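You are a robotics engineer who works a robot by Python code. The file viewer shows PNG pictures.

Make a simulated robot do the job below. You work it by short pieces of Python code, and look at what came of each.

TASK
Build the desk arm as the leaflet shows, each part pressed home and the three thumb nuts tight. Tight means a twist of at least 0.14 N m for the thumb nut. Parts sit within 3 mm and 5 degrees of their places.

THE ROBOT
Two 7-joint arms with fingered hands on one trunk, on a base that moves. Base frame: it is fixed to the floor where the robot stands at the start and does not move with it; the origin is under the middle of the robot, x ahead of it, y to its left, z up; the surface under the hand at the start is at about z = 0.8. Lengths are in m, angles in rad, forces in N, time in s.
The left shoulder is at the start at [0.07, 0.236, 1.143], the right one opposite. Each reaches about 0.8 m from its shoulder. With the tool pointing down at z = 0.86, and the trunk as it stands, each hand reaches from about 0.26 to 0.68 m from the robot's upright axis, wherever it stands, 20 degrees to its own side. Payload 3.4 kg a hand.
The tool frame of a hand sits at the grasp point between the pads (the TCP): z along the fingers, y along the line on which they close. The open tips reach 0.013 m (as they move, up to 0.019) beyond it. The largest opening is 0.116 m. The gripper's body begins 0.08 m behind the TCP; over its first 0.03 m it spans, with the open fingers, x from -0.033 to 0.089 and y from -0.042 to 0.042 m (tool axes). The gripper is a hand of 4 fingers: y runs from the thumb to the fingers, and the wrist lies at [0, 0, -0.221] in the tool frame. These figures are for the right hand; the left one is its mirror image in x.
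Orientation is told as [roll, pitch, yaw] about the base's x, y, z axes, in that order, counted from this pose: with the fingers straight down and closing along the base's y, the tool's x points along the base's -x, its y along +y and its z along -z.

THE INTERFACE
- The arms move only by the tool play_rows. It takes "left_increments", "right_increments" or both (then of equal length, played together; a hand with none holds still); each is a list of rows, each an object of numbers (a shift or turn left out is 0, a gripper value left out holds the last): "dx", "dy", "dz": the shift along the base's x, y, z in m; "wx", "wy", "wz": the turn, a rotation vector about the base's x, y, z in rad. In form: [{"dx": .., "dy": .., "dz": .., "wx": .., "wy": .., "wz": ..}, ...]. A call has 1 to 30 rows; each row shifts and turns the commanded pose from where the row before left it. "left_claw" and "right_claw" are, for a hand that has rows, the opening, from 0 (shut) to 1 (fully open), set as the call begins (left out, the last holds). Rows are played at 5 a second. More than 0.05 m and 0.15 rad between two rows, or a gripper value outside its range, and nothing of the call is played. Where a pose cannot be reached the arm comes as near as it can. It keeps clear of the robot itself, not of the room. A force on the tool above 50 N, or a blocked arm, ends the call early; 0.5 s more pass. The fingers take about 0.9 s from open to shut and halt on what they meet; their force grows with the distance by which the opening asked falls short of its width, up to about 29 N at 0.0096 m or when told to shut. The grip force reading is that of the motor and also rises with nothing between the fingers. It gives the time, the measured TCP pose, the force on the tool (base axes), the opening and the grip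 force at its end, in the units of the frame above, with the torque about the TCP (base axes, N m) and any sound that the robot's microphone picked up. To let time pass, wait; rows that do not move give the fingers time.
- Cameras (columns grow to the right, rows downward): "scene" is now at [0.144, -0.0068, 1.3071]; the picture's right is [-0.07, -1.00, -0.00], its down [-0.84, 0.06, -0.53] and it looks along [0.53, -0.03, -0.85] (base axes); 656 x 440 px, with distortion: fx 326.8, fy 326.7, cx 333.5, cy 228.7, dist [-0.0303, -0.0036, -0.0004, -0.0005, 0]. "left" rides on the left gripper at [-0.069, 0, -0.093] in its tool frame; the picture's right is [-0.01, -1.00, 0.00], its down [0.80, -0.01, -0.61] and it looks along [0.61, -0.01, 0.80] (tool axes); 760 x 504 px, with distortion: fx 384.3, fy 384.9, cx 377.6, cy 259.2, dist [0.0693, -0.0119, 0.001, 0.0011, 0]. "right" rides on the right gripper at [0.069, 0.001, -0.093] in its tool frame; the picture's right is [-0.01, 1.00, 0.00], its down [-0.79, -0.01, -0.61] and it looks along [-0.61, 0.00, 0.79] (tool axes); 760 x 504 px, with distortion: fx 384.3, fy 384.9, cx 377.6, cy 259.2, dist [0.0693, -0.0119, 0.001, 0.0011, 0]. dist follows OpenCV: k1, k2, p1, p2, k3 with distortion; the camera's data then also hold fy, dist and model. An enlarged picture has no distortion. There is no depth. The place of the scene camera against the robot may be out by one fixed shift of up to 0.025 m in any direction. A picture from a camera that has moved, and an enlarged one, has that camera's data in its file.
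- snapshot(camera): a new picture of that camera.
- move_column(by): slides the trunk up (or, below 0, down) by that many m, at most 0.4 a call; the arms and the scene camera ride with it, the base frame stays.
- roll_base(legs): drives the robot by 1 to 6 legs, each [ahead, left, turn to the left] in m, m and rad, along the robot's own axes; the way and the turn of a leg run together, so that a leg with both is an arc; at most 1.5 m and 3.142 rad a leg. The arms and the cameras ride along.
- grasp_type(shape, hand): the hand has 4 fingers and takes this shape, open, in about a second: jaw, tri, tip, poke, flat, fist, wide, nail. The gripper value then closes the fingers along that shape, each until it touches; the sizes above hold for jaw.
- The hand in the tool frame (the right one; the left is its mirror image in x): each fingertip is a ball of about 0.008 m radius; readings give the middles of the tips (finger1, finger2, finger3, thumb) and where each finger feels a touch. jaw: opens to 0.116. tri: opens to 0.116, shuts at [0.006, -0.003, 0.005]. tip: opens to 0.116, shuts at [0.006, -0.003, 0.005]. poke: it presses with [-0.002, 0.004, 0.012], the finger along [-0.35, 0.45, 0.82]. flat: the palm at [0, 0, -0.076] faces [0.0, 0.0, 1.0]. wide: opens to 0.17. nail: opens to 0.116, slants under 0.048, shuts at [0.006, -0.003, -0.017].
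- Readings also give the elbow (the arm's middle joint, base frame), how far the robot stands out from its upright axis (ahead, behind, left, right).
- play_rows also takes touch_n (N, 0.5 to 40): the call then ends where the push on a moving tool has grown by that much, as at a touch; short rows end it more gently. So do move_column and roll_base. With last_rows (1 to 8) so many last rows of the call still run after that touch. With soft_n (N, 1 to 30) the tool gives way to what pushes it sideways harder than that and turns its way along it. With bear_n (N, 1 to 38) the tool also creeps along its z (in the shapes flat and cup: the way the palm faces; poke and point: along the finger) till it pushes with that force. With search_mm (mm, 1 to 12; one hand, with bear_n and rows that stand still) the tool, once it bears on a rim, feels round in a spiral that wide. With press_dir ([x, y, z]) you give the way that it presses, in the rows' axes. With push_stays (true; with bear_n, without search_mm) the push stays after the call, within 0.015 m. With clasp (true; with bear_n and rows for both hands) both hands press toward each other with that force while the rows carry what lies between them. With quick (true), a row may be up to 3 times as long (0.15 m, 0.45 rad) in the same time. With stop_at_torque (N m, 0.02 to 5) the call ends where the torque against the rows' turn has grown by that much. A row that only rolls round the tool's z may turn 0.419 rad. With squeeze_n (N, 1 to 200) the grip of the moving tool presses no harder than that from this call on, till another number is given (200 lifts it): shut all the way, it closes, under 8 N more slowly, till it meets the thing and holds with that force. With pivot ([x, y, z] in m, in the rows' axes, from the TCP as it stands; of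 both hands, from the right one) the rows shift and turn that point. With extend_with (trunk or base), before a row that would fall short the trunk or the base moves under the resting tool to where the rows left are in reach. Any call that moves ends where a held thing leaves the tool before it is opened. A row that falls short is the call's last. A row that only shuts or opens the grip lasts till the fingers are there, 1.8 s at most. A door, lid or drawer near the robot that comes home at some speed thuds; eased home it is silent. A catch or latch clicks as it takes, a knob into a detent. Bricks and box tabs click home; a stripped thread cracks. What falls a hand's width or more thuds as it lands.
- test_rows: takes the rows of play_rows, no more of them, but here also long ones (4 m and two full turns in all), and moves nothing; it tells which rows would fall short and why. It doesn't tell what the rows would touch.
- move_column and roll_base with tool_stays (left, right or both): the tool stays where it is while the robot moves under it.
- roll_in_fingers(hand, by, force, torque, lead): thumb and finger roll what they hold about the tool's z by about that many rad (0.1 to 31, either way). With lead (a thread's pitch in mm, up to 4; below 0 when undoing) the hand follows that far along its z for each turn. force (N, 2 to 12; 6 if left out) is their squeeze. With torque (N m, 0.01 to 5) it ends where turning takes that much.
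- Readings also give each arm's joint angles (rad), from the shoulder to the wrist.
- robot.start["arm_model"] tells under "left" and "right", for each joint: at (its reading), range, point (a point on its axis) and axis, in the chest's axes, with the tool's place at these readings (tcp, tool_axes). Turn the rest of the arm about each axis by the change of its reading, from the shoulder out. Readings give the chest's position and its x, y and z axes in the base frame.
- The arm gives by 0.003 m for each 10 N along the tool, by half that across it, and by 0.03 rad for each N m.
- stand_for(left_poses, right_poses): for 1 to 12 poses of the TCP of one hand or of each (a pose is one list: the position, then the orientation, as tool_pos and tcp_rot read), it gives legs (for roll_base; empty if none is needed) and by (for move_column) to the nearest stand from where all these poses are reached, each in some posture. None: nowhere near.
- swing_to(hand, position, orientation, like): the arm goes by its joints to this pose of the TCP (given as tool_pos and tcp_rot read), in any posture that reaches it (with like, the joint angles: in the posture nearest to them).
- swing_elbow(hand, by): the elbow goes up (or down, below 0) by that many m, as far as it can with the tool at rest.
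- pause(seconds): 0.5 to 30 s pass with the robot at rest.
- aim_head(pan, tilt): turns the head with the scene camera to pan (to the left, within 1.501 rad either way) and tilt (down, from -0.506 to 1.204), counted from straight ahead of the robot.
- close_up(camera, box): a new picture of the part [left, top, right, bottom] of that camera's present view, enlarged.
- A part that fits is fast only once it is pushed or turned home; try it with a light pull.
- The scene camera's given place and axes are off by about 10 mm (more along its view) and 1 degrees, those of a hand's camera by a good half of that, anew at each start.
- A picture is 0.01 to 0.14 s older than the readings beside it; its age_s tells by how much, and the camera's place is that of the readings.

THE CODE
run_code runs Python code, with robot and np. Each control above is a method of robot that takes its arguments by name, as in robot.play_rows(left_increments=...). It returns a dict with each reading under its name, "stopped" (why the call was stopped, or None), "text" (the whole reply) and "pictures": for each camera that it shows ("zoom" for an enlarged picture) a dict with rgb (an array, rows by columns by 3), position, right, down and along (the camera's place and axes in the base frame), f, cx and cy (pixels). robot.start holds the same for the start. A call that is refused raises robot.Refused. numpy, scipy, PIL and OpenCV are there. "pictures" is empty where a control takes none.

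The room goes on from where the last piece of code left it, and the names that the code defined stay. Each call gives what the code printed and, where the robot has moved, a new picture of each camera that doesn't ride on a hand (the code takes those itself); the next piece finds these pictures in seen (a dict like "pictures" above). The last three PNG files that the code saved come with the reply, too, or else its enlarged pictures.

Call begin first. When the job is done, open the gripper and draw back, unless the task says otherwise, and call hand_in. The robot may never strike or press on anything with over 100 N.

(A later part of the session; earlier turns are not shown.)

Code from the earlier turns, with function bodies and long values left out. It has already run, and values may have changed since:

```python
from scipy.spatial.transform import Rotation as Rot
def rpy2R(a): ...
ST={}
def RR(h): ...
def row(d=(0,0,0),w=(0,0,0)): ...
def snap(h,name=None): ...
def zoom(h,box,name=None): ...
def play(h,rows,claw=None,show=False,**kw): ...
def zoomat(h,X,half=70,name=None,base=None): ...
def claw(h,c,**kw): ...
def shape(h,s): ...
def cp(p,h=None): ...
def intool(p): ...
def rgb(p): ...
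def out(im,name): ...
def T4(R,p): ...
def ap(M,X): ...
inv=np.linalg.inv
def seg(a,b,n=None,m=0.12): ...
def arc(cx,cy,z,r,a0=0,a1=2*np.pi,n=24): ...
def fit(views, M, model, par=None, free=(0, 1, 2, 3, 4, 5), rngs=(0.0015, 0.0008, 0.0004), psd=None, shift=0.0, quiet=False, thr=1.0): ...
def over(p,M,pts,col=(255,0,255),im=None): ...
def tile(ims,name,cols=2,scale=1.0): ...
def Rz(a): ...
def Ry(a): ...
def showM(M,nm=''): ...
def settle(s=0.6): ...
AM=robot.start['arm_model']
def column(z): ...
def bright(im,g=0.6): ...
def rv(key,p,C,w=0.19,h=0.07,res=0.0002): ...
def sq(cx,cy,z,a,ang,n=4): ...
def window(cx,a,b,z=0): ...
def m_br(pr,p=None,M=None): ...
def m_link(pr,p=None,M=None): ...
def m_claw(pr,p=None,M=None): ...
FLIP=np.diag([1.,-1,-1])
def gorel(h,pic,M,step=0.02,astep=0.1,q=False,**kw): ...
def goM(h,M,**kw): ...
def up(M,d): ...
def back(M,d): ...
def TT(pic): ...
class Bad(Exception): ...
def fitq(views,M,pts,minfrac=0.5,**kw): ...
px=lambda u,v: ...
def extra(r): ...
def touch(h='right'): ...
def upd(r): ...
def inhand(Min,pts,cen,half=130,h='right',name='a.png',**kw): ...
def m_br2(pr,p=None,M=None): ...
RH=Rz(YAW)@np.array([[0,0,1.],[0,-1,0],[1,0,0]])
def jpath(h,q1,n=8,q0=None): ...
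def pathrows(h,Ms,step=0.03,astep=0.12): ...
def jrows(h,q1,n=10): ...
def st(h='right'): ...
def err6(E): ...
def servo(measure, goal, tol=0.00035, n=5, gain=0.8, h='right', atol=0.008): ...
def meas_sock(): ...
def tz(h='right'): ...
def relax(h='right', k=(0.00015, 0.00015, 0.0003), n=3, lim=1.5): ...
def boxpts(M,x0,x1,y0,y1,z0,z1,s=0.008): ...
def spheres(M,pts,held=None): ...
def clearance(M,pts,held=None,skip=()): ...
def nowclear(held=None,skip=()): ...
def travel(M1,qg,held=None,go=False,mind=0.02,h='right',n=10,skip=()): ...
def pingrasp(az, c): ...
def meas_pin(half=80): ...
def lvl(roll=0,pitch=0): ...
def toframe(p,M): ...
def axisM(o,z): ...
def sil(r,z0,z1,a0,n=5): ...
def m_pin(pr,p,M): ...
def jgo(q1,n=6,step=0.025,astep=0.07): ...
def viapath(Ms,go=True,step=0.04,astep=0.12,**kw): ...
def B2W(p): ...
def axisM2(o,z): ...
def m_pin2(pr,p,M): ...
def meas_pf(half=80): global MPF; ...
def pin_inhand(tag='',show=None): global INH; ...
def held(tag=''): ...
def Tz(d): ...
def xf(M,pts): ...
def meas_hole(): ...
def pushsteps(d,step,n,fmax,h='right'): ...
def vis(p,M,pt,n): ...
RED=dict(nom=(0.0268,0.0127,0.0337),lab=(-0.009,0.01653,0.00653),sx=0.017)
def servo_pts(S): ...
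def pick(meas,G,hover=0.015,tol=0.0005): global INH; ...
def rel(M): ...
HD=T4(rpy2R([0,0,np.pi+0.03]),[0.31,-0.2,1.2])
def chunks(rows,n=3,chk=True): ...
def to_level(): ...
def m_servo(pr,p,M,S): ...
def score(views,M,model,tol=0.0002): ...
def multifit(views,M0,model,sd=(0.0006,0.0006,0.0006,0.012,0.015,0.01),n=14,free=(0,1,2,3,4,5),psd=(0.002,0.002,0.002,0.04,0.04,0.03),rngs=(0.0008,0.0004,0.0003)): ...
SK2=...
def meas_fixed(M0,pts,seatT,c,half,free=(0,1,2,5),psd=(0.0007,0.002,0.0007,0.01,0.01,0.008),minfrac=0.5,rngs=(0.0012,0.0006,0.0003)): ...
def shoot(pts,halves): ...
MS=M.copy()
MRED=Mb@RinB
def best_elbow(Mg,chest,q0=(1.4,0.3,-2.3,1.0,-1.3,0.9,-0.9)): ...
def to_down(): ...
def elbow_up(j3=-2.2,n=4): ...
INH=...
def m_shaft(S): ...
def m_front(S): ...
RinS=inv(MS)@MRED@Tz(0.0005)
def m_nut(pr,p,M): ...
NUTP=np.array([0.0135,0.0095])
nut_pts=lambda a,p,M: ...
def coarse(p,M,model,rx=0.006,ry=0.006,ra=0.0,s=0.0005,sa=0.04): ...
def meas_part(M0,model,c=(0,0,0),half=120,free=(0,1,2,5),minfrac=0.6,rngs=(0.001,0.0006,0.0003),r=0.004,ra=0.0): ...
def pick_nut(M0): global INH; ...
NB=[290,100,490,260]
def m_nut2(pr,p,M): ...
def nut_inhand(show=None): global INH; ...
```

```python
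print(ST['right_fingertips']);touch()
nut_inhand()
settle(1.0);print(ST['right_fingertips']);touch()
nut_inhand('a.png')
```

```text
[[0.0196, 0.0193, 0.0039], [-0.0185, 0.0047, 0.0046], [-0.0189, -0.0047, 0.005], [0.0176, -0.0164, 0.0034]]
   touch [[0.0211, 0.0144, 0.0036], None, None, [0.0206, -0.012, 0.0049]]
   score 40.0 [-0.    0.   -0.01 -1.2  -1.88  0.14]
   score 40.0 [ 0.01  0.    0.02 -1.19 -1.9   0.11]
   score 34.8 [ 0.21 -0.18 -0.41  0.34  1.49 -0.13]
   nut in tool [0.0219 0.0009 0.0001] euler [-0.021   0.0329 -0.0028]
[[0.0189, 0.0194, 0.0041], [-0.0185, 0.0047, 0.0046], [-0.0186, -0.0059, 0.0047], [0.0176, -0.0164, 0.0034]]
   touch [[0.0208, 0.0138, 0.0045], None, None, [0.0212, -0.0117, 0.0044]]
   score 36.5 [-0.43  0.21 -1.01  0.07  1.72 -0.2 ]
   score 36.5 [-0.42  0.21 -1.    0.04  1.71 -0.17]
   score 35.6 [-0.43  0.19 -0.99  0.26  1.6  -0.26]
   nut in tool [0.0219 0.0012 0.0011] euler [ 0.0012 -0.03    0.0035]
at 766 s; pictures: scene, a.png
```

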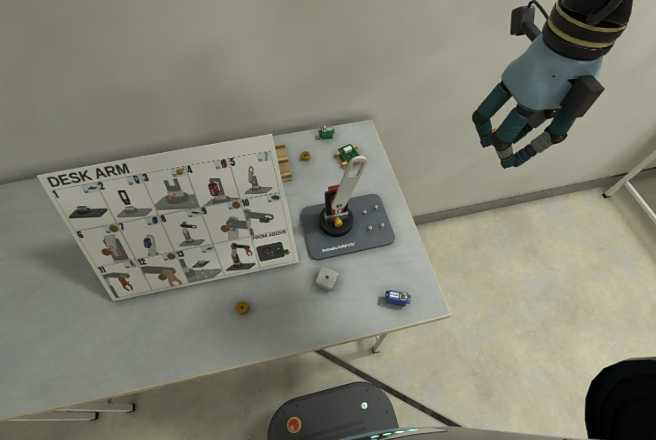

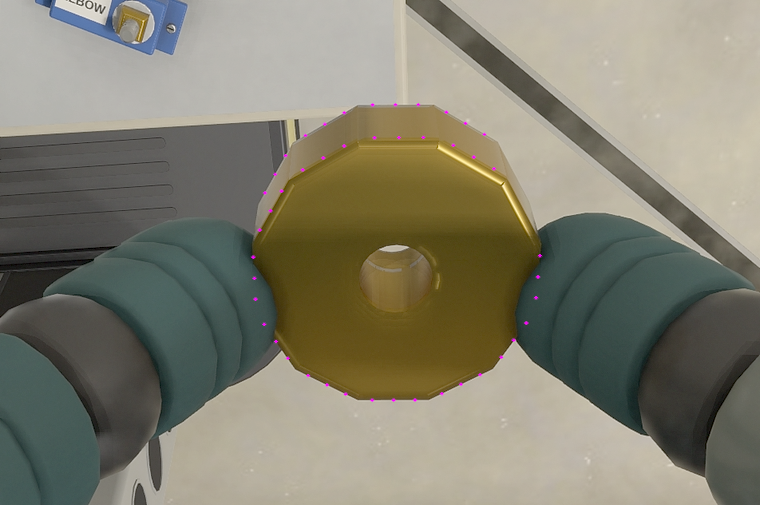

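```python
Rd=rpy2R([0,0,2.95])
rows=pathrows('right',[T4(Rd,[0.25,-0.13,1.10]),T4(Rd,[0.225,-0.09,0.93]),T4(Rd,[0.222,-0.085,0.84])],0.04,0.1)
print(len(rows))
play('right',rows);st();touch()
play('right',[row((0,0,-0.004))]*5,touch_n=3);st();touch()
nut_inhand('a.png')
```

```text
13
right t 769.0 pos [ 0.2208 -0.0815  0.8387] rpy [0.002 0.007 2.956] F [-0.5  0.  -0.4] M [0.0, 0.03, -0.01] w 0.0121 gf 6.2 
   touch [[0.0199, 0.0125, 0.0039], None, None, [0.0209, -0.0107, 0.0042]]
right t 770.7 pos [ 0.2232 -0.0848  0.8199] rpy [0.    0.007 2.954] F [ 0.2 -0.4 -1. ] M [0.01, 0.02, -0.01] w 0.0125 gf 6.6 
   touch [[0.0212, 0.0127, 0.0043], None, None, [0.0206, -0.0122, 0.0033]]
   score 34.8 [ 0.42 -0.12  0.53 -0.82  1.19 -0.59]
   score 34.5 [ 0.47 -0.14  0.46 -0.64  1.9  -0.66]
   score 34.2 [ 0.41 -0.1   0.56 -1.02  0.96 -0.46]
   nut in tool [0.0234 0.0008 0.0006] euler [-0.0144 -0.0206 -0.0095]
at 771 s; pictures: scene, a.png
```

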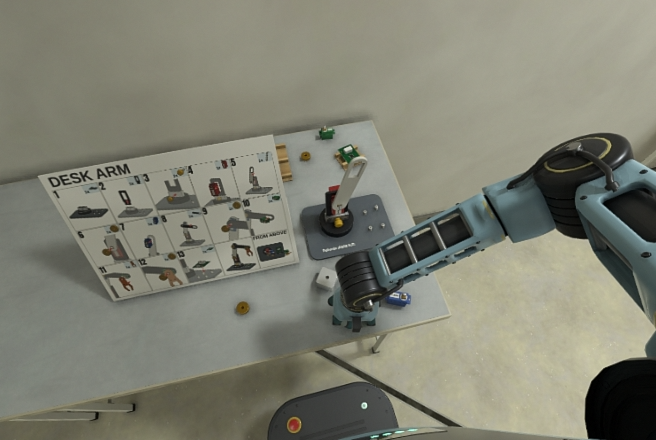

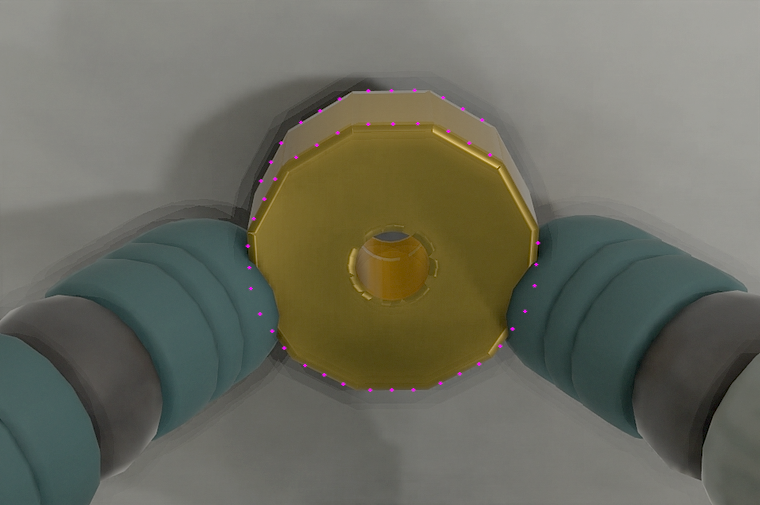

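```python
HOLD=False
play('right',[row((0,0,-0.0015))]*6,touch_n=2);st();touch()
b=cp(snap('right'));MN1=TT(b)@INH
claw('right',0.4);st()
play('right',[row((0,0,0.01))]*3);st()
MN1=T4(Rz(np.arctan2(MN1[1,0],MN1[0,0])),[MN1[0,3],MN1[1,3],0.813])
mn=meas_part(MN1,nut_pts,half=100,ra=0.24);b,M=mn();showM(M);mn.show()
```

```text
> stopped in row 6 (right hand): the force on the tool changed by as much as was asked; the commanded pose now lies on the row's line, as far along as the tool got
right t 772.3 pos [ 0.2217 -0.0841  0.8152] rpy [0.    0.007 2.954] F [ 0.  -0.3  1.5] M [-0.03, 0.03, 0.0] w 0.0119 gf 8.6 STOP stopped in row 6 (right hand): the force on the tool changed by as much as was asked; the commanded pose now lies on the row's line, as far along as the tool got
   touch [[0.0207, 0.0133, 0.0039], None, None, [0.0212, -0.0123, 0.0038]]
right t 773.7 pos [ 0.2221 -0.0842  0.8151] rpy [0.    0.008 2.954] F [ 0.  -0.4  0.7] M [0.01, 0.02, -0.01] w 0.0472 gf 0.1 
right t 774.7 pos [ 0.2244 -0.085   0.844 ] rpy [0.    0.008 2.954] F [ 0.   0.8 -1. ] M [0.02, -0.01, 0.01] w 0.047 gf 0.1 
   good 32 of 33
 [ 0.2446 -0.0903  0.8131] euler [ 0.      0.     -0.1742]
at 775 s; pictures: scene, a.png
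```

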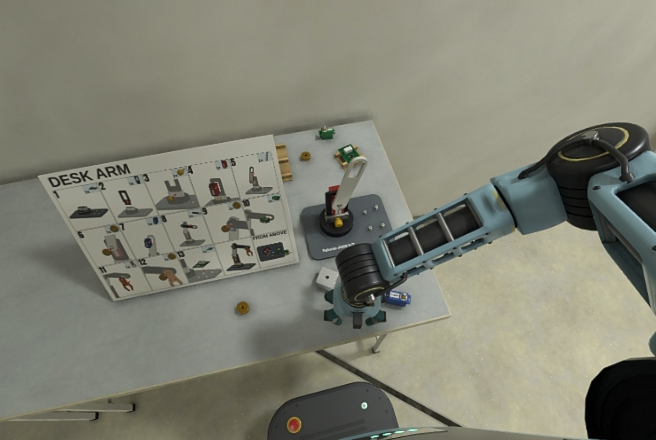

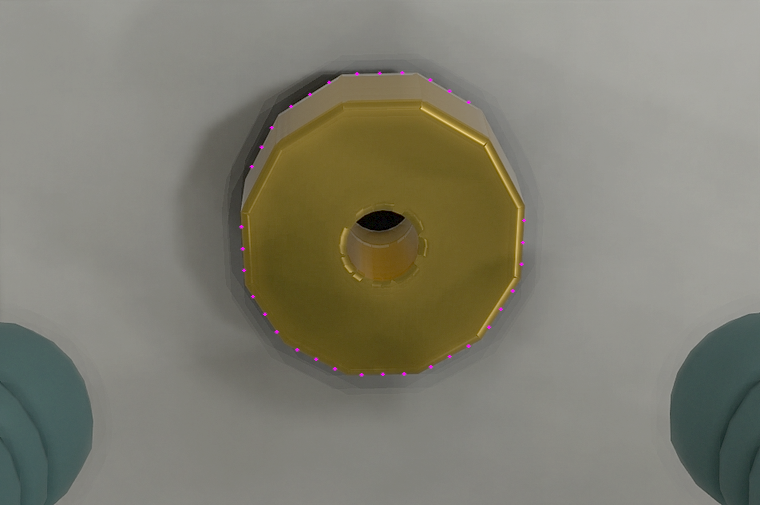

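```python
play('right',[row((0,0,0.02))]*2);st()
ims=[]
for s in('tri','tip','nail'):
    shape('right',s)
    for c in(0.4,0.3,0.22,0.1,0.0):
        claw('right',c);settle(0.5);print(s,c,ST['right_gripper_width'],(np.array(ST['right_fingertips'])*1000).round(1).tolist())
        if c==0.22: ims.append(rgb(snap('right')))
tile(ims,'a.png',2,0.8)
```

```text
right t 776.3 pos [ 0.2227 -0.0856  0.884 ] rpy [0.    0.008 2.954] F [ 0.3 -1.   0.5] M [-0.01, -0.02, -0.02] w 0.047 gf 0.0 
tri 0.4 0.0461 [[19.2, 31.7, 5.7], [-18.7, 31.2, 4.9], [-18.7, -31.4, 4.9], [18.9, -30.9, 4.2]]
tri 0.3 0.0347 [[18.5, 25.2, 5.1], [-18.3, 25.4, 4.4], [-19.7, -24.7, 4.9], [17.6, -24.7, 4.3]]
tri 0.22 0.0253 [[19.2, 20.9, 5.4], [-18.6, 21.2, 5.6], [-19.1, -21.1, 4.9], [17.9, -20.7, 4.7]]
tri 0.1 0.0109 [[18.7, 13.9, 5.5], [-18.8, 14.4, 5.3], [-19.3, -14.4, 5.5], [17.7, -14.1, 4.1]]
tri 0.0 0.0 [[18.4, 5.4, 5.9], [-18.4, 5.4, 5.4], [-19.3, -4.8, 4.7], [18.0, -4.7, 4.1]]
tip 0.4 0.046 [[19.5, 30.7, 5.6], [-19.4, 31.8, 4.8], [-19.1, -31.0, 4.7], [17.4, -31.8, 4.2]]
tip 0.3 0.0354 [[19.4, 25.5, 5.8], [-18.9, 25.3, 4.9], [-18.7, -26.2, 5.1], [17.5, -26.4, 5.2]]
tip 0.22 0.0248 [[19.3, 20.9, 4.7], [-17.8, 21.4, 4.6], [-19.5, -20.1, 4.4], [18.0, -20.9, 4.6]]
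tip 0.1 0.0105 [[18.9, 13.1, 3.5], [-18.7, 14.6, 5.8], [-19.7, -13.4, 5.5], [17.7, -14.1, 4.3]]
tip 0.0 0.0 [[18.9, 7.0, 3.8], [-19.5, 5.2, 5.2], [-19.0, -6.0, 4.1], [17.9, -2.6, 3.9]]
nail 0.4 0.0463 [[19.5, 27.7, -14.0], [-18.9, 28.8, -13.3], [-18.7, -27.8, -13.4], [19.8, -28.2, -14.9]]
nail 0.3 0.0348 [[18.7, 25.5, -17.0], [-19.0, 24.7, -17.4], [-19.1, -24.9, -17.0], [19.0, -24.9, -17.2]]
nail 0.22 0.025 [[18.4, 21.2, -16.6], [-18.4, 20.5, -16.5], [-18.9, -20.4, -16.6], [19.2, -20.3, -16.1]]
nail 0.1 0.0114 [[18.1, 13.9, -16.4], [-19.5, 13.9, -16.2], [-19.3, -14.7, -16.2], [18.8, -13.6, -16.5]]
nail 0.0 0.0002 [[19.3, 5.6, -18.1], [-18.8, 5.2, -19.2], [-19.6, -4.1, -19.8], [19.8, -4.9, -17.3]]
at 806 s; pictures: scene, a.png
```

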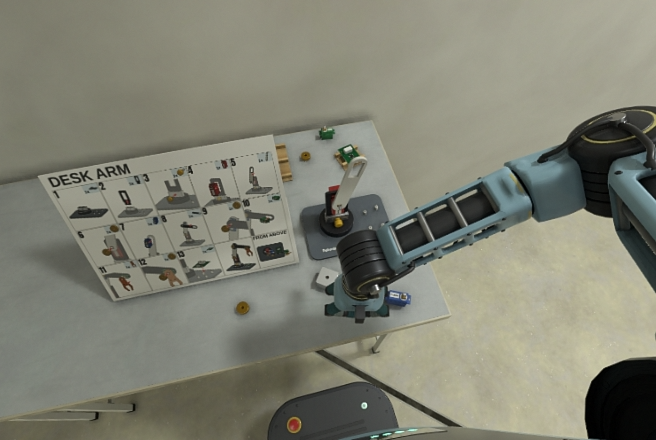

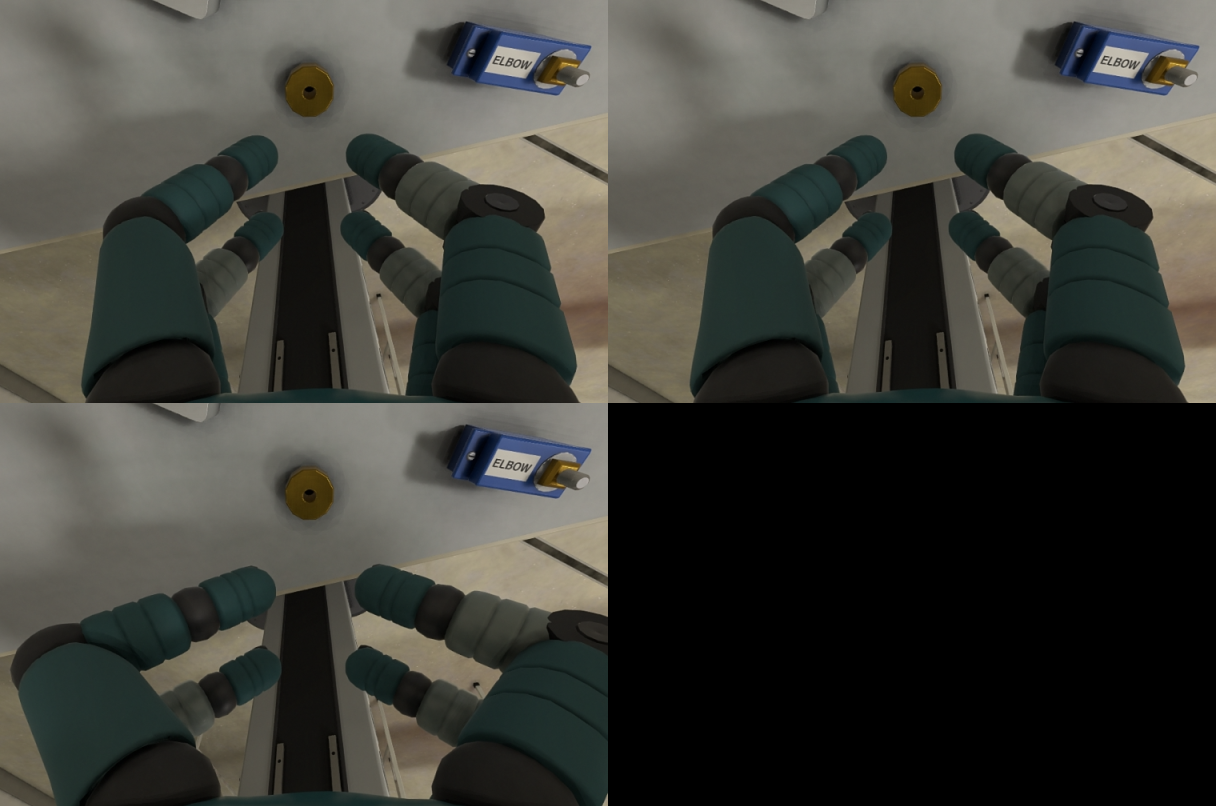

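```python
shape('right','jaw');claw('right',0.36)
def pick_nut(M0,ox=0.0186):
    global INH
    mn=meas_part(M0,nut_pts,half=100,ra=0.08)
    b,M=pick(mn,T4(FLIP,[-ox,0,0.0055]),hover=0.012,tol=0.0003)
    r=play('right',[row((0,0,-0.0007))]*10,touch_n=2.5);st()
    play('right',[row((0,0,0.0012))])
    for i in range(4):
        b,M=mn();INH=inv(TT(b))@M;showM(INH@T4(FLIP,[0,0,0]),'nut in tool')
        e=np.array([INH[0,3]-ox,INH[1,3],0])
        if np.abs(e).max()<0.0002 or i==3: break
        play('right',[row(RR('right')@e*0.8)])
    st();return mn
def nut_q():
    global INH
    p=intool(zoom('right',NB));M0=INH.copy()
    M,_=fit([p],coarse(p,M0,m_nut2,0.001,0.001,0,s=0.00025),m_nut2,free=(0,1,3,4,5),psd=[0.002,0.002,0.0005,0.01,0.01,0.05],rngs=(0.0005,0.0003),quiet=True)
    INH=M;t=np.array(ST['right_fingertips'])*1000
    print('  t',ST['time'],'nut',err6(M@T4(FLIP,[0,0,0])),'f1',t[0].round(1),'th',t[3].round(1),'gf',ST['right_grip_force'],ST.get('right_touch'));return p
mn=pick_nut(mn.M)
claw('right',0.0,squeeze_n=3);st();settle(0.5);nut_q()
play('right',[row((0,0,0.002))]*2);nut_q()
for i in range(5): settle(4);p=nut_q()
out(bright(over(p,INH,m_nut2(0,p,INH))),'a.png')
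```

```text
good 33 of 33
   good 31 of 33
   err mm/deg [-1.06  0.43 13.46 -0.13  0.16 -0.27] F [-0.2 -0.6  0.1]
   good 32 of 33
   err mm/deg [ 0.23  0.61 -0.35  0.21  0.18  0.32] F [-1.1  0.3 -0.6]
   good 31 of 33
   err mm/deg [ 0.1   0.38 -0.52  0.2  -0.21 -0.15] F [ 0.5  0.5 -0.4]
   good 31 of 33
   err mm/deg [ 0.06  0.3  -0.22 -0.22  0.07  0.01] F [-0.1 -0.6  0.3]
   good 35 of 36
   err mm/deg [-0.19 -0.84  0.43 -0.19  0.08 -0.01] F [-0.4  0.3  0.6]
   q [ 1.107  0.503 -2.089  1.759 -2.217  0.995  0.244] clear {'blue': 0.005, 'pin': 0.034, 'table': 0.007}
  > stopped in row 10 (right hand): the force on the tool changed by as much as was asked; the commanded pose now lies on the row's line, as far along as the tool got
right t 821.0 pos [ 0.2268 -0.087   0.8142] rpy [0.002 0.001 2.966] F [0.7 0.1 0.9] M [0.04, -0.04, 0.02] w 0.0413 gf 0.0 STOP stopped in row 10 (right hand): the force on the tool changed by as much as was asked; the commanded pose now lies on the row's line, as far along as the tool got
   good 32 of 33
nut in tool [ 0.0183 -0.0005  0.0018] euler [0.0042 0.0018 0.003 ]
   good 32 of 33
nut in tool [ 0.0184 -0.0004  0.0018] euler [0.0041 0.0019 0.0024]
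   good 32 of 33
nut in tool [ 0.0184 -0.0004  0.0018] euler [0.0041 0.0019 0.0028]
   good 32 of 33
nut in tool [0.0187 0.0005 0.0014] euler [0.0039 0.0015 0.0008]
right t 825.1 pos [ 0.227  -0.0869  0.8157] rpy [ 0.003 -0.001  2.966] F [-0.8 -0.2 -0.4] M [0.01, 0.0, 0.01] w 0.0418 gf 0.1 
right t 826.5 pos [ 0.2271 -0.087   0.8156] rpy [ 0.003 -0.001  2.966] F [ 0.1  0.4 -0.3] M [0.01, 0.02, 0.0] w 0.0193 gf 0.1 
  t 827.0 nut [18.38  0.63  1.45 -0.57  1.8  -0.4 ] f1 [19.4 20.1  5.3] th [ 18.4 -20.4   3.9] gf 2.8 [[0.0189, 0.0144, 0.0046], None, None, [0.0195, -0.0132, 0.0043]]
  t 827.9 nut [18.19  0.11  1.46 -1.94  1.98 -1.21] f1 [19.7 20.   3.5] th [ 18.4 -20.4   3.9] gf 3.5 [[0.0186, 0.015, 0.0039], None, None, [0.0186, -0.0128, 0.0039]]
  t 831.9 nut [18.19  0.06  1.46 -2.36  2.   -0.69] f1 [19.7 20.   3.5] th [ 18.4 -20.4   3.9] gf 2.7 [[0.0187, 0.0138, 0.0038], None, None, [0.0192, -0.0127, 0.0038]]
  t 835.9 nut [18.19  0.05  1.46 -2.48  2.05 -0.62] f1 [19.7 20.   3.5] th [ 18.4 -20.4   3.9] gf 3.5 [[0.0188, 0.0137, 0.0041], None, None, [0.0185, -0.0132, 0.0036]]
  t 839.9 nut [18.19  0.05  1.46 -2.49  2.05 -0.61] f1 [19.7 20.   3.5] th [ 18.4 -20.4   3.9] gf 3.2 [[0.0185, 0.0139, 0.0043], None, None, [0.0189, -0.0128, 0.0038]]
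  t 843.9 nut [18.19  0.05  1.46 -2.51  2.06 -0.57] f1 [19.7 20.   3.5] th [ 18.4 -20.4   3.9] gf 2.7 [[0.0193, 0.0141, 0.004], None, None, [0.0193, -0.0123, 0.0039]]
  t 847.9 nut [18.19  0.05  1.46 -2.52  2.06 -0.59] f1 [19.7 20.   3.5] th [ 18.4 -20.4   3.9] gf 2.8 [[0.0192, 0.0141, 0.0042], None, None, [0.0194, -0.0133, 0.0042]]
at 848 s; pictures: scene, a.png
```

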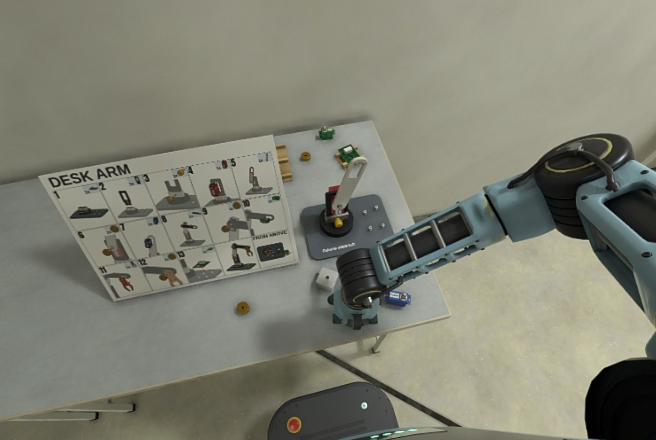

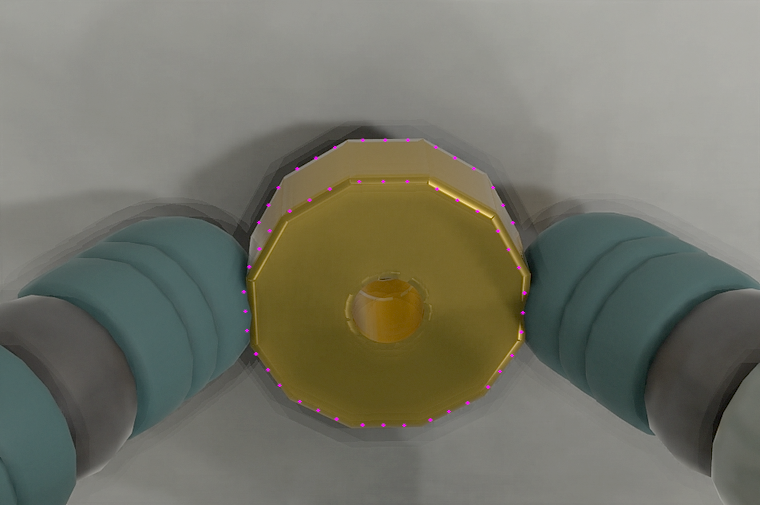

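```python
HOLD=True
for i in range(4):
    play('right',[row((0,0.01,0.008))]*3+[row((0,0.01,0),(0,0,0.08))]*2+[row((0,-0.01,0),(0,0,-0.08))]*2+[row((0,-0.01,-0.008))]*3);held();p=nut_q()
out(bright(over(p,INH,m_nut2(0,p,INH))),'a.png')
```

```text
t 850.3 nut [18.22  0.04  1.46 -2.61  1.85 -0.43] f1 [19.7 20.   3.5] th [ 18.4 -20.4   3.9] gf 3.1 [[0.0189, 0.0139, 0.0045], None, None, [0.019, -0.0123, 0.0036]]
  t 852.9 nut [18.28  0.02  1.46 -2.6   1.92 -0.48] f1 [19.7 20.   3.5] th [ 18.4 -20.4   3.9] gf 3.2 [[0.019, 0.0143, 0.0042], None, None, [0.0191, -0.0131, 0.004]]
  t 855.5 nut [18.32  0.01  1.46 -2.66  1.9  -0.47] f1 [19.7 20.   3.5] th [ 18.4 -20.4   3.9] gf 3.4 [[0.0192, 0.0146, 0.0049], None, None, [0.0192, -0.0132, 0.0042]]
  t 857.9 nut [18.39 -0.    1.46 -2.7   1.96 -0.64] f1 [19.7 20.   3.5] th [ 18.4 -20.4   3.9] gf 3.2 [[0.0187, 0.0138, 0.004], None, None, [0.0186, -0.0125, 0.004]]
at 858 s; pictures: scene, a.png
```

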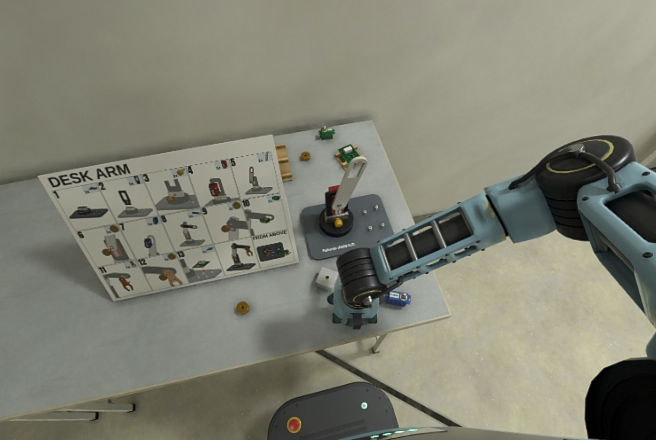

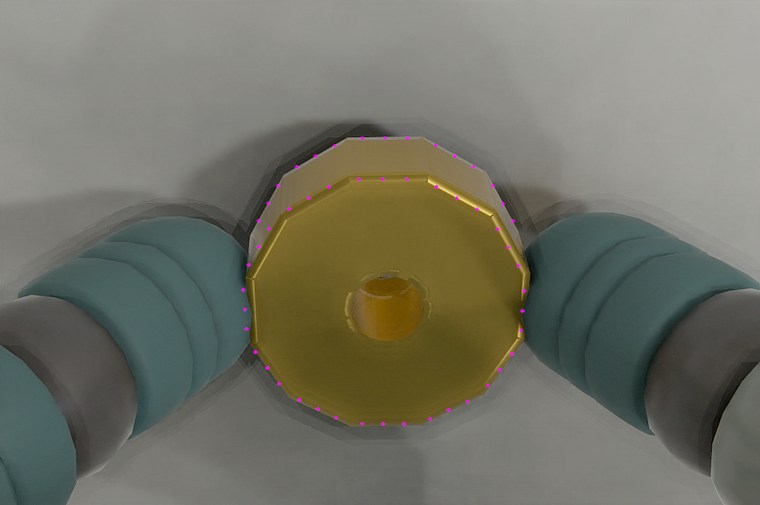

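```python
play('right',[row((0,0,0.012))]*2+[row((0,0,0.03))]*7);held();nut_q()
viapath([rel(HD)],step=0.03,astep=0.1);held();nut_q()
if abs(INH[0,3]-0.0186)>0.0012: raise Bad('creep')
to_level();held();p=nut_q();out(bright(over(p,INH,m_nut2(0,p,INH))),'a.png')
```

```text
t 860.3 nut [18.5  -0.02  1.45 -2.49  2.15 -0.89] f1 [19.7 20.   3.5] th [ 18.4 -20.4   3.9] gf 2.3 [[0.0193, 0.0143, 0.004], None, None, [0.0189, -0.0131, 0.0045]]
right t 862.9 pos [ 0.3028 -0.2814  1.2052] rpy [ 0.005 -0.006 -3.132] F [ 0.9  0.4 -0.6] M [-0.04, 0.0, 0.0] w 0.0164 gf 3.1 
   q [ 1.862  1.358 -1.597  2.168 -1.374  1.754 -0.681] clear {}
  t 862.9 nut [18.76 -0.01  1.44 -2.63  1.98 -0.89] f1 [19.7 20.   3.5] th [ 18.4 -20.4   3.9] gf 3.1 [[0.0198, 0.0147, 0.0035], None, None, [0.0196, -0.0129, 0.0034]]
right t 863.5 pos [ 0.3027 -0.2748  1.2032] rpy [-0.002  0.004 -3.124] F [-0.4  0.  -0.1] M [0.01, -0.04, -0.02] w 0.0164 gf 2.9 
   q [ 1.859  1.356 -1.597  2.18  -1.377  1.738 -0.675] clear {}
right t 864.9 pos [ 0.3216 -0.3269  1.1432] rpy [ 0.004  0.398 -3.067] F [-0.6  0.4 -0.3] M [-0.04, -0.01, -0.01] w 0.0164 gf 3.3 
   q [ 1.691  1.761 -1.695  2.423 -1.845  1.274 -0.873] clear {}
    [ 1.59   1.676 -1.812  2.311 -1.7    0.714 -1.173]
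    [ 1.471  1.581 -1.934  2.175 -1.463  0.126 -1.576]
    [ 1.319  1.485 -2.028  2.047 -1.309 -0.478 -1.883]
    [ 1.121  1.377 -2.079  1.915 -1.159 -1.082 -2.161]
right t 873.0 pos [ 0.4396 -0.3481  1.0687] rel.level [-0.0128 -0.0042 -0.0023] F [-0.1  1.2 -0.6] M [0.0, -0.05, 0.02] w 0.0164 gf 2.7 
  t 873.0 nut [18.86  0.05  1.44 -1.38  1.07 -0.94] f1 [19.7 20.   3.5] th [ 18.4 -20.4   3.9] gf 2.7 [[0.0201, 0.0143, 0.0042], None, None, [0.0188, -0.0125, 0.0042]]
at 873 s; pictures: scene, a.png
```

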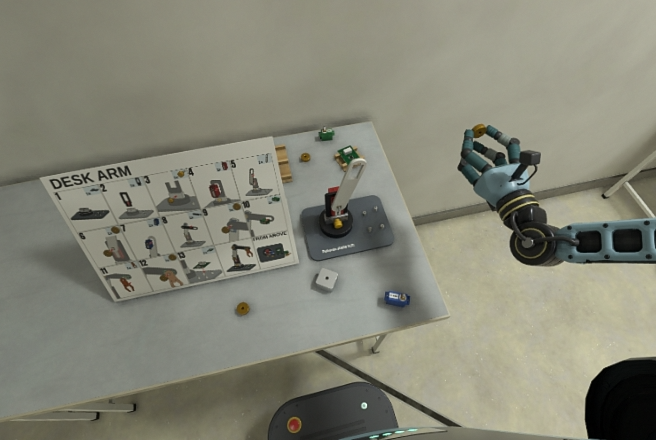

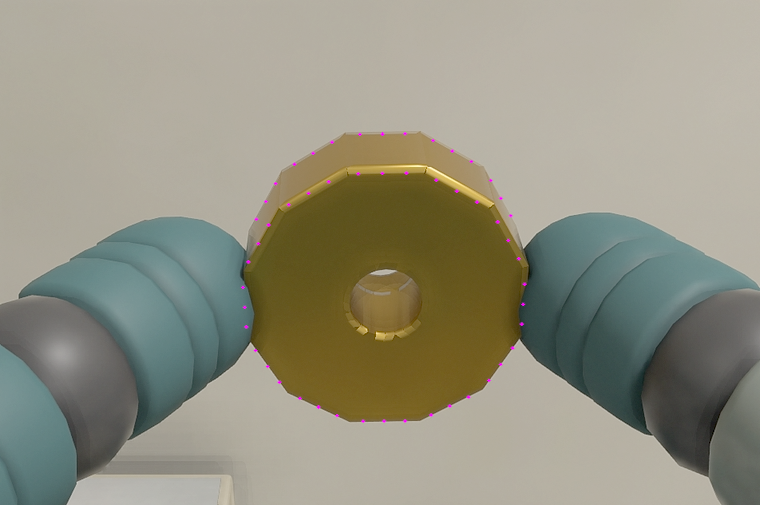

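```python
INH=T4(FLIP,[0.0188,0.0001,0.0014])
def nutgoal(z,roll=0,S=RED): return T4(Rz(-roll),[0.01695,0,z])
Mt=MRED@nutgoal(0.052)@inv(INH);showM(Mt);print(Rot.from_matrix(RH.T@Mt[:3,:3]).as_rotvec())
M1=T4(lvl(),[0.36,-0.25,1.06]);M2=T4(Mt[:3,:3],Mt[:3,3]+[-0.03,-0.03,0.08])
viapath([M1,M2],step=0.03);held()
column(1.30);held();st();nowclear()
viapath([back(Mt,0.015),Mt],step=0.015,touch_n=5);held()
p=nut_q();INH=T4(FLIP,INH[:3,3])
ms=meas_fixed(MS,SK2,RinS,(0,0,-0.005),75,psd=(0.002,0.002,0.0007,1,1,0.004),minfrac=0.4)
b,seat=ms();showM(seat);ms.show('a.png');out(bright(rgb(b)),'b.png')
```

```text
[ 0.3922 -0.0945  0.9002] euler [-3.0981 -1.5418  0.0283]
[-0.0126 -0.029   0.0014]
right t 876.5 pos [ 0.3653 -0.126   0.9811] rel.level [-0.007  -0.0237  0.0073] F [0.1 0.5 0.2] M [-0.01, 0.03, -0.02] w 0.0164 gf 3.0 
   q [ 0.78   0.682 -2.018  1.801 -0.97  -1.588 -2.534] clear {'br': 0.078, 'up': 0.053}
column [-0.0917, -0.0094, 1.301] None 
right t 877.8 pos [ 0.3656 -0.1263  0.9325] rel.level [-0.008  -0.0247  0.0075] F [-0.3 -0.3 -0.5] M [0.02, 0.02, 0.02] w 0.0164 gf 3.3 
   q [ 0.794  0.675 -2.037  1.799 -0.96  -1.597 -2.525] clear {'br': 0.071, 'blue': 0.04, 'pin': 0.076, 'up': 0.053, 'table': 0.079}
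right t 880.8 pos [ 0.3917 -0.0949  0.8996] rel.level [-0.0098 -0.0248 -0.0007] F [ 0.5 -0.4  0.3] M [-0.04, -0.06, 0.01] w 0.0164 gf 3.2 
   q [ 0.747  0.506 -1.981  1.555 -0.913 -1.541 -2.491] clear {'leaf': 0.057, 'br': 0.041, 'blue': 0.033, 'pin': 0.037, 'base': 0.047, 'up': 0.024, 'table': 0.046}
  t 880.8 nut [18.98  0.18  1.4  -0.15  0.11 -0.62] f1 [19.7 20.   3.5] th [ 18.4 -20.4   3.9] gf 3.2 [[0.0199, 0.0129, 0.0048], None, None, [0.0192, -0.0126, 0.0043]]
   good 42 of 42
 [ 0.4446 -0.0918  0.9013] euler [ 0.0435 -1.5418  0.0314]
at 881 s; pictures: scene, a.png, b.png
```

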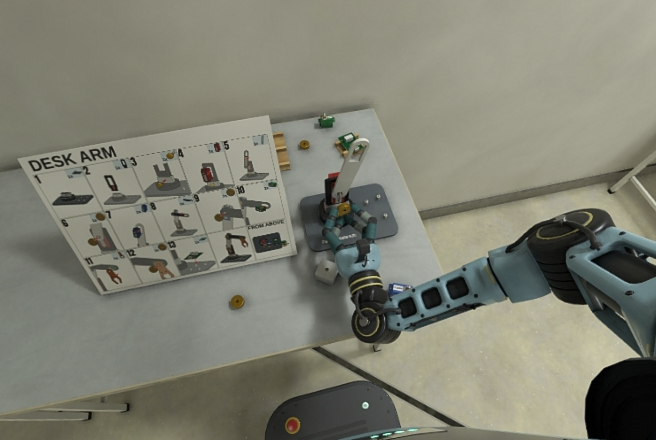

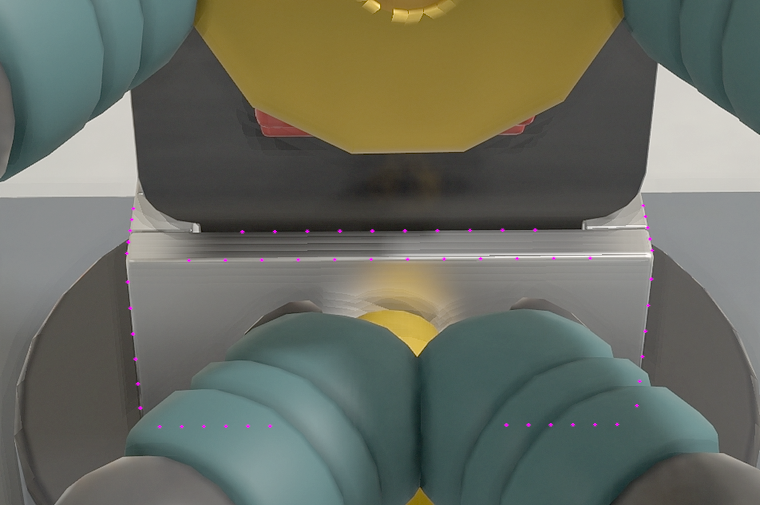

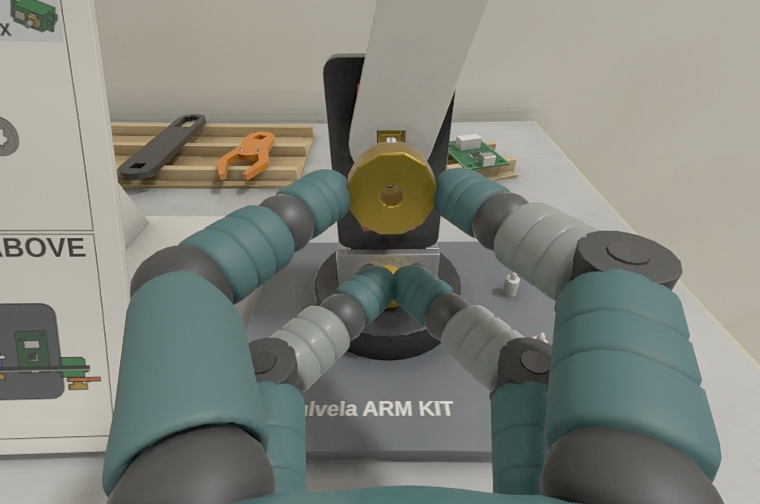

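```python
b,seat=servo(ms,nutgoal(0.060),tol=0.0003,n=3)
z=cp(zoomat('right',ap(seat,[0.017,0,0.012]),55,base=b))
sp=np.vstack([arc(0.01695,0,0.0164,0.0018,n=10),arc(0.01695,0,0.015,0.003,n=16),sq(0.01695,0,0.006,0.005,0,4)])
out(over(z,seat,sp),'a.png')
```

```text
good 42 of 42
   err mm/deg [-0.74  0.89 -8.46 -0.31 -0.15  0.08] F [-0.6  0.2 -0.7]
   good 46 of 46
   err mm/deg [-0.06  0.27  0.03  0.19  0.42  0.02] F [-0.3 -0.8  0.3]
at 884 s; pictures: scene, a.png
```

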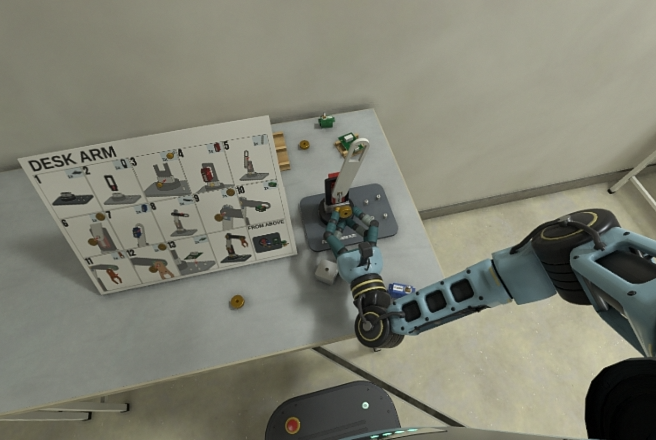

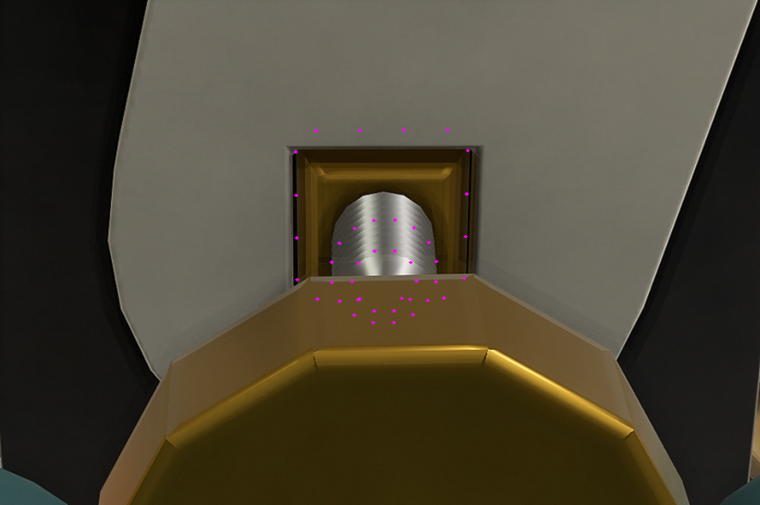

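```python
M00=seat@nutgoal(0.060)@inv(INH)
def viewpair():
    b,s=ms();S=ms.last;z=cp(zoomat('right',ap(s,[0.017,0,0.010]),60,base=b));return toframe(z,S)
goM('right',back(M00,0.022),step=0.012,q=True);VA=viewpair()
c=ap(seat,[0.017,0,0.01]);Rr=T4(np.eye(3),c)@T4(Rz(0.35),[0,0,0])@T4(np.eye(3),-c)
goM('right',up(Rr@back(M00,0.022),0.0),step=0.012,astep=0.06,q=True);nowclear();VB=viewpair();held()
sp=np.vstack([arc(0.01695,0,0.0164,0.0018,n=10),sq(0.01695,0,0.006,0.0057,0,4)])
tile([over(v,RinS,sp) for v in(VA,VB)],'a.png',2)
```

```text
good 27 of 51
   q [ 0.871  0.756 -2.176  1.676 -1.227 -1.316 -2.265] clear {'br': 0.069, 'blue': 0.007, 'pin': 0.05, 'base': 0.058, 'up': 0.051, 'table': 0.049}
   good 31 of 56
at 887 s; pictures: scene, a.png
```

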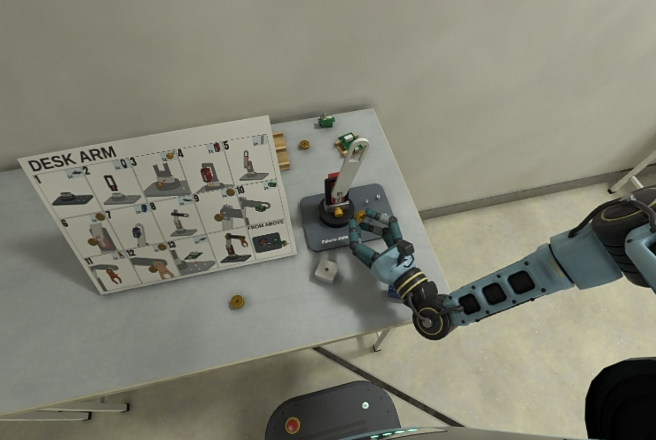

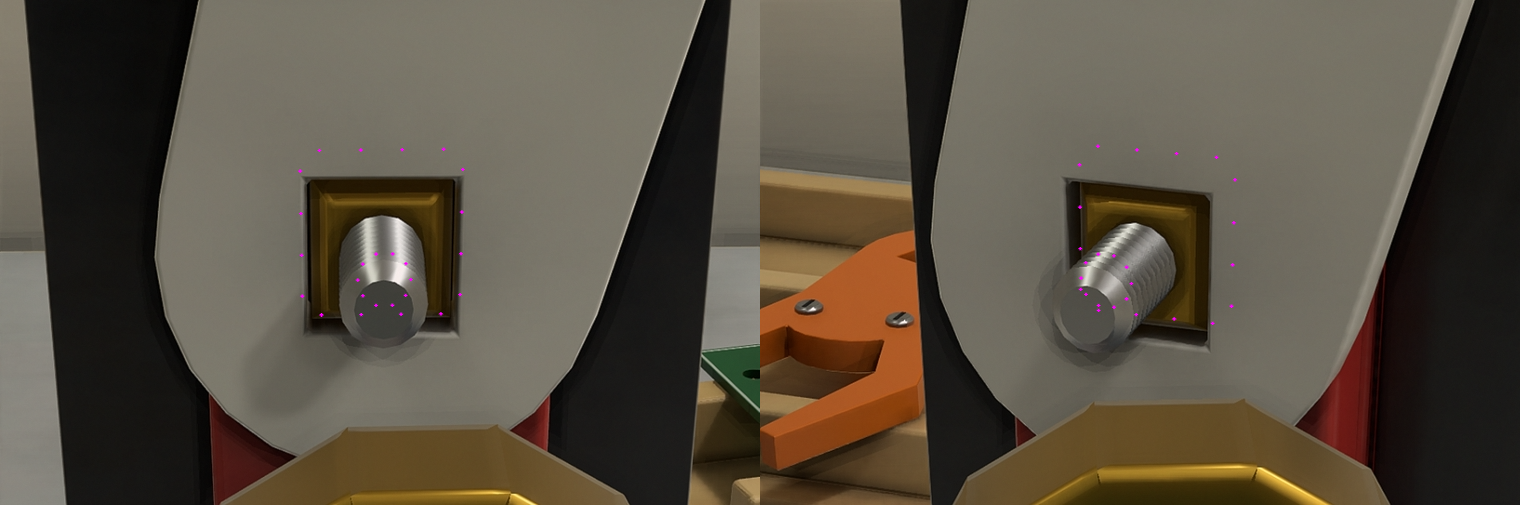

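```python
piv=np.array([0,0,-0.002])
def lean(a): return T4(np.eye(3),piv)@T4(Ry(a),[0,0,0])@T4(np.eye(3),-piv)
R2=lean(-0.058)@RinS
sp=np.vstack([arc(0.01695,0,0.0164,0.0019,n=12),sq(0.01695,0,0.006,0.0056,0,5)])
R3=multifit([VA,VB],R2,sp,free=(0,1,2),sd=(0.0005,0.0005,0.001,0,0,0),n=8,rngs=(0.0008,0.0004,0.0002))
print(ap(R2,[0.01695,0,0.0164]),ap(R3,[0.01695,0,0.0164]),ap(RinS,[0.01695,0,0.0164]))
tile([over(v,R3,sp) for v in(VA,VB)],'a.png',2)
nut_q()
```

```text
score 38.3 [ 0.58  0.1  -0.53  0.   -0.   -0.  ]
   score 37.6 [ 0.58  0.1  -0.5   0.   -0.   -0.  ]
   score 35.6 [ 0.7   0.14  0.39  0.   -0.   -0.  ]
[-0.0332 -0.0005  0.063 ] [-0.0327 -0.0004  0.0636] [-0.0294 -0.0005  0.0648]
  t 887.2 nut [19.05  0.17  1.4  -0.15  0.48 -1.29] f1 [19.7 20.   3.5] th [ 18.4 -20.4   3.9] gf 3.5 [[0.0205, 0.0141, 0.0038], None, None, [0.0194, -0.0129, 0.0041]]
at 887 s; pictures: a.png
```

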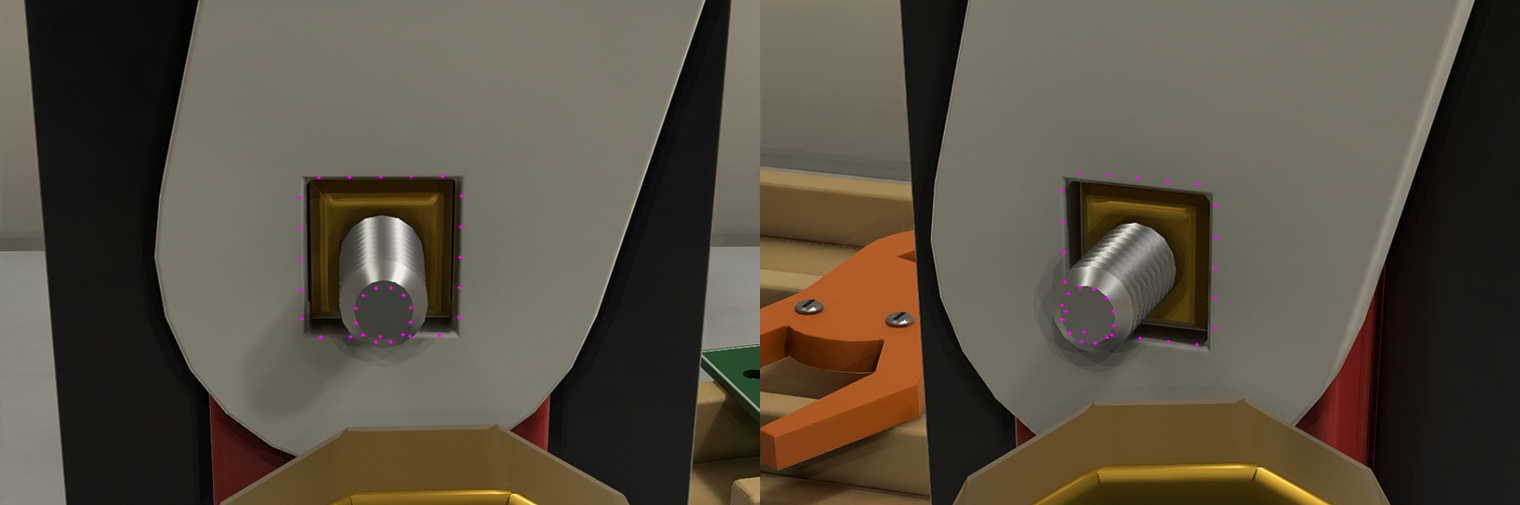

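```python
RN=np.array([[0,-0.0074,-1],[0,1,-0.0074],[1,0,0]],float);u,_,vt=np.linalg.svd(RN);RN=u@vt
STUD=T4(RN,[-0.0327,-0.0004,0.0638])
INH=T4(FLIP,[0.01905,0.00017,0.0014])
goM('right',back(M00,0.015),step=0.012,astep=0.06,q=True)
ms=meas_fixed(MS,SK2,STUD,(0,0,-0.005),75,psd=(0.002,0.002,0.0007,1,1,0.004),minfrac=0.4)
b,seat=servo(ms,Tz(0.013+0.015),tol=0.0004,n=2)
b,seat=servo(ms,Tz(0.013+0.003),tol=0.00025,n=4)
ms.show('a.png');held();nowclear()
```

```text
good 39 of 56
   err mm/deg [ 2.83 -0.61 28.72  0.13  1.42  0.29] F [-0.5  0.3 -0.9]
   good 41 of 42
   err mm/deg [-0.12  0.31 -0.96  0.1   0.09 -0.2 ] F [0.3 0.1 0. ]
   good 39 of 41
   err mm/deg [ 0.48 -0.39  0.05 -0.05 -0.13 -0.15] F [-0.4  0.2  0.5]
   good 39 of 41
   err mm/deg [ 0.41 -0.53 12.06  0.03 -0.16 -0.16] F [ 0.6  0.8 -1.2]
   good 15 of 30
   err mm/deg [-0.09  0.56 -0.45  0.11 -0.12 -0.13] F [ 0.6 -0.2 -0.6]
   good 16 of 29
   err mm/deg [0.28 0.46 0.06 0.26 0.1  0.32] F [-0.1 -0.4 -0.6]
   good 16 of 29
   err mm/deg [ 0.33 -0.36 -0.18 -0.43 -0.01 -0.01] F [ 0.2  0.1 -0.2]
   good 19 of 31
   err mm/deg [-0.22 -0.47  0.22  0.3   0.12  0.04] F [ 0.4  0.7 -0.4]
   q [ 0.73   0.494 -1.937  1.485 -0.949 -1.492 -2.466] clear {'leaf': 0.047, 'br': 0.025, 'blue': 0.027, 'pin': 0.034, 'base': 0.042, 'up': 0.007, 'table': 0.039}
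at 899 s; pictures: scene, a.png
```

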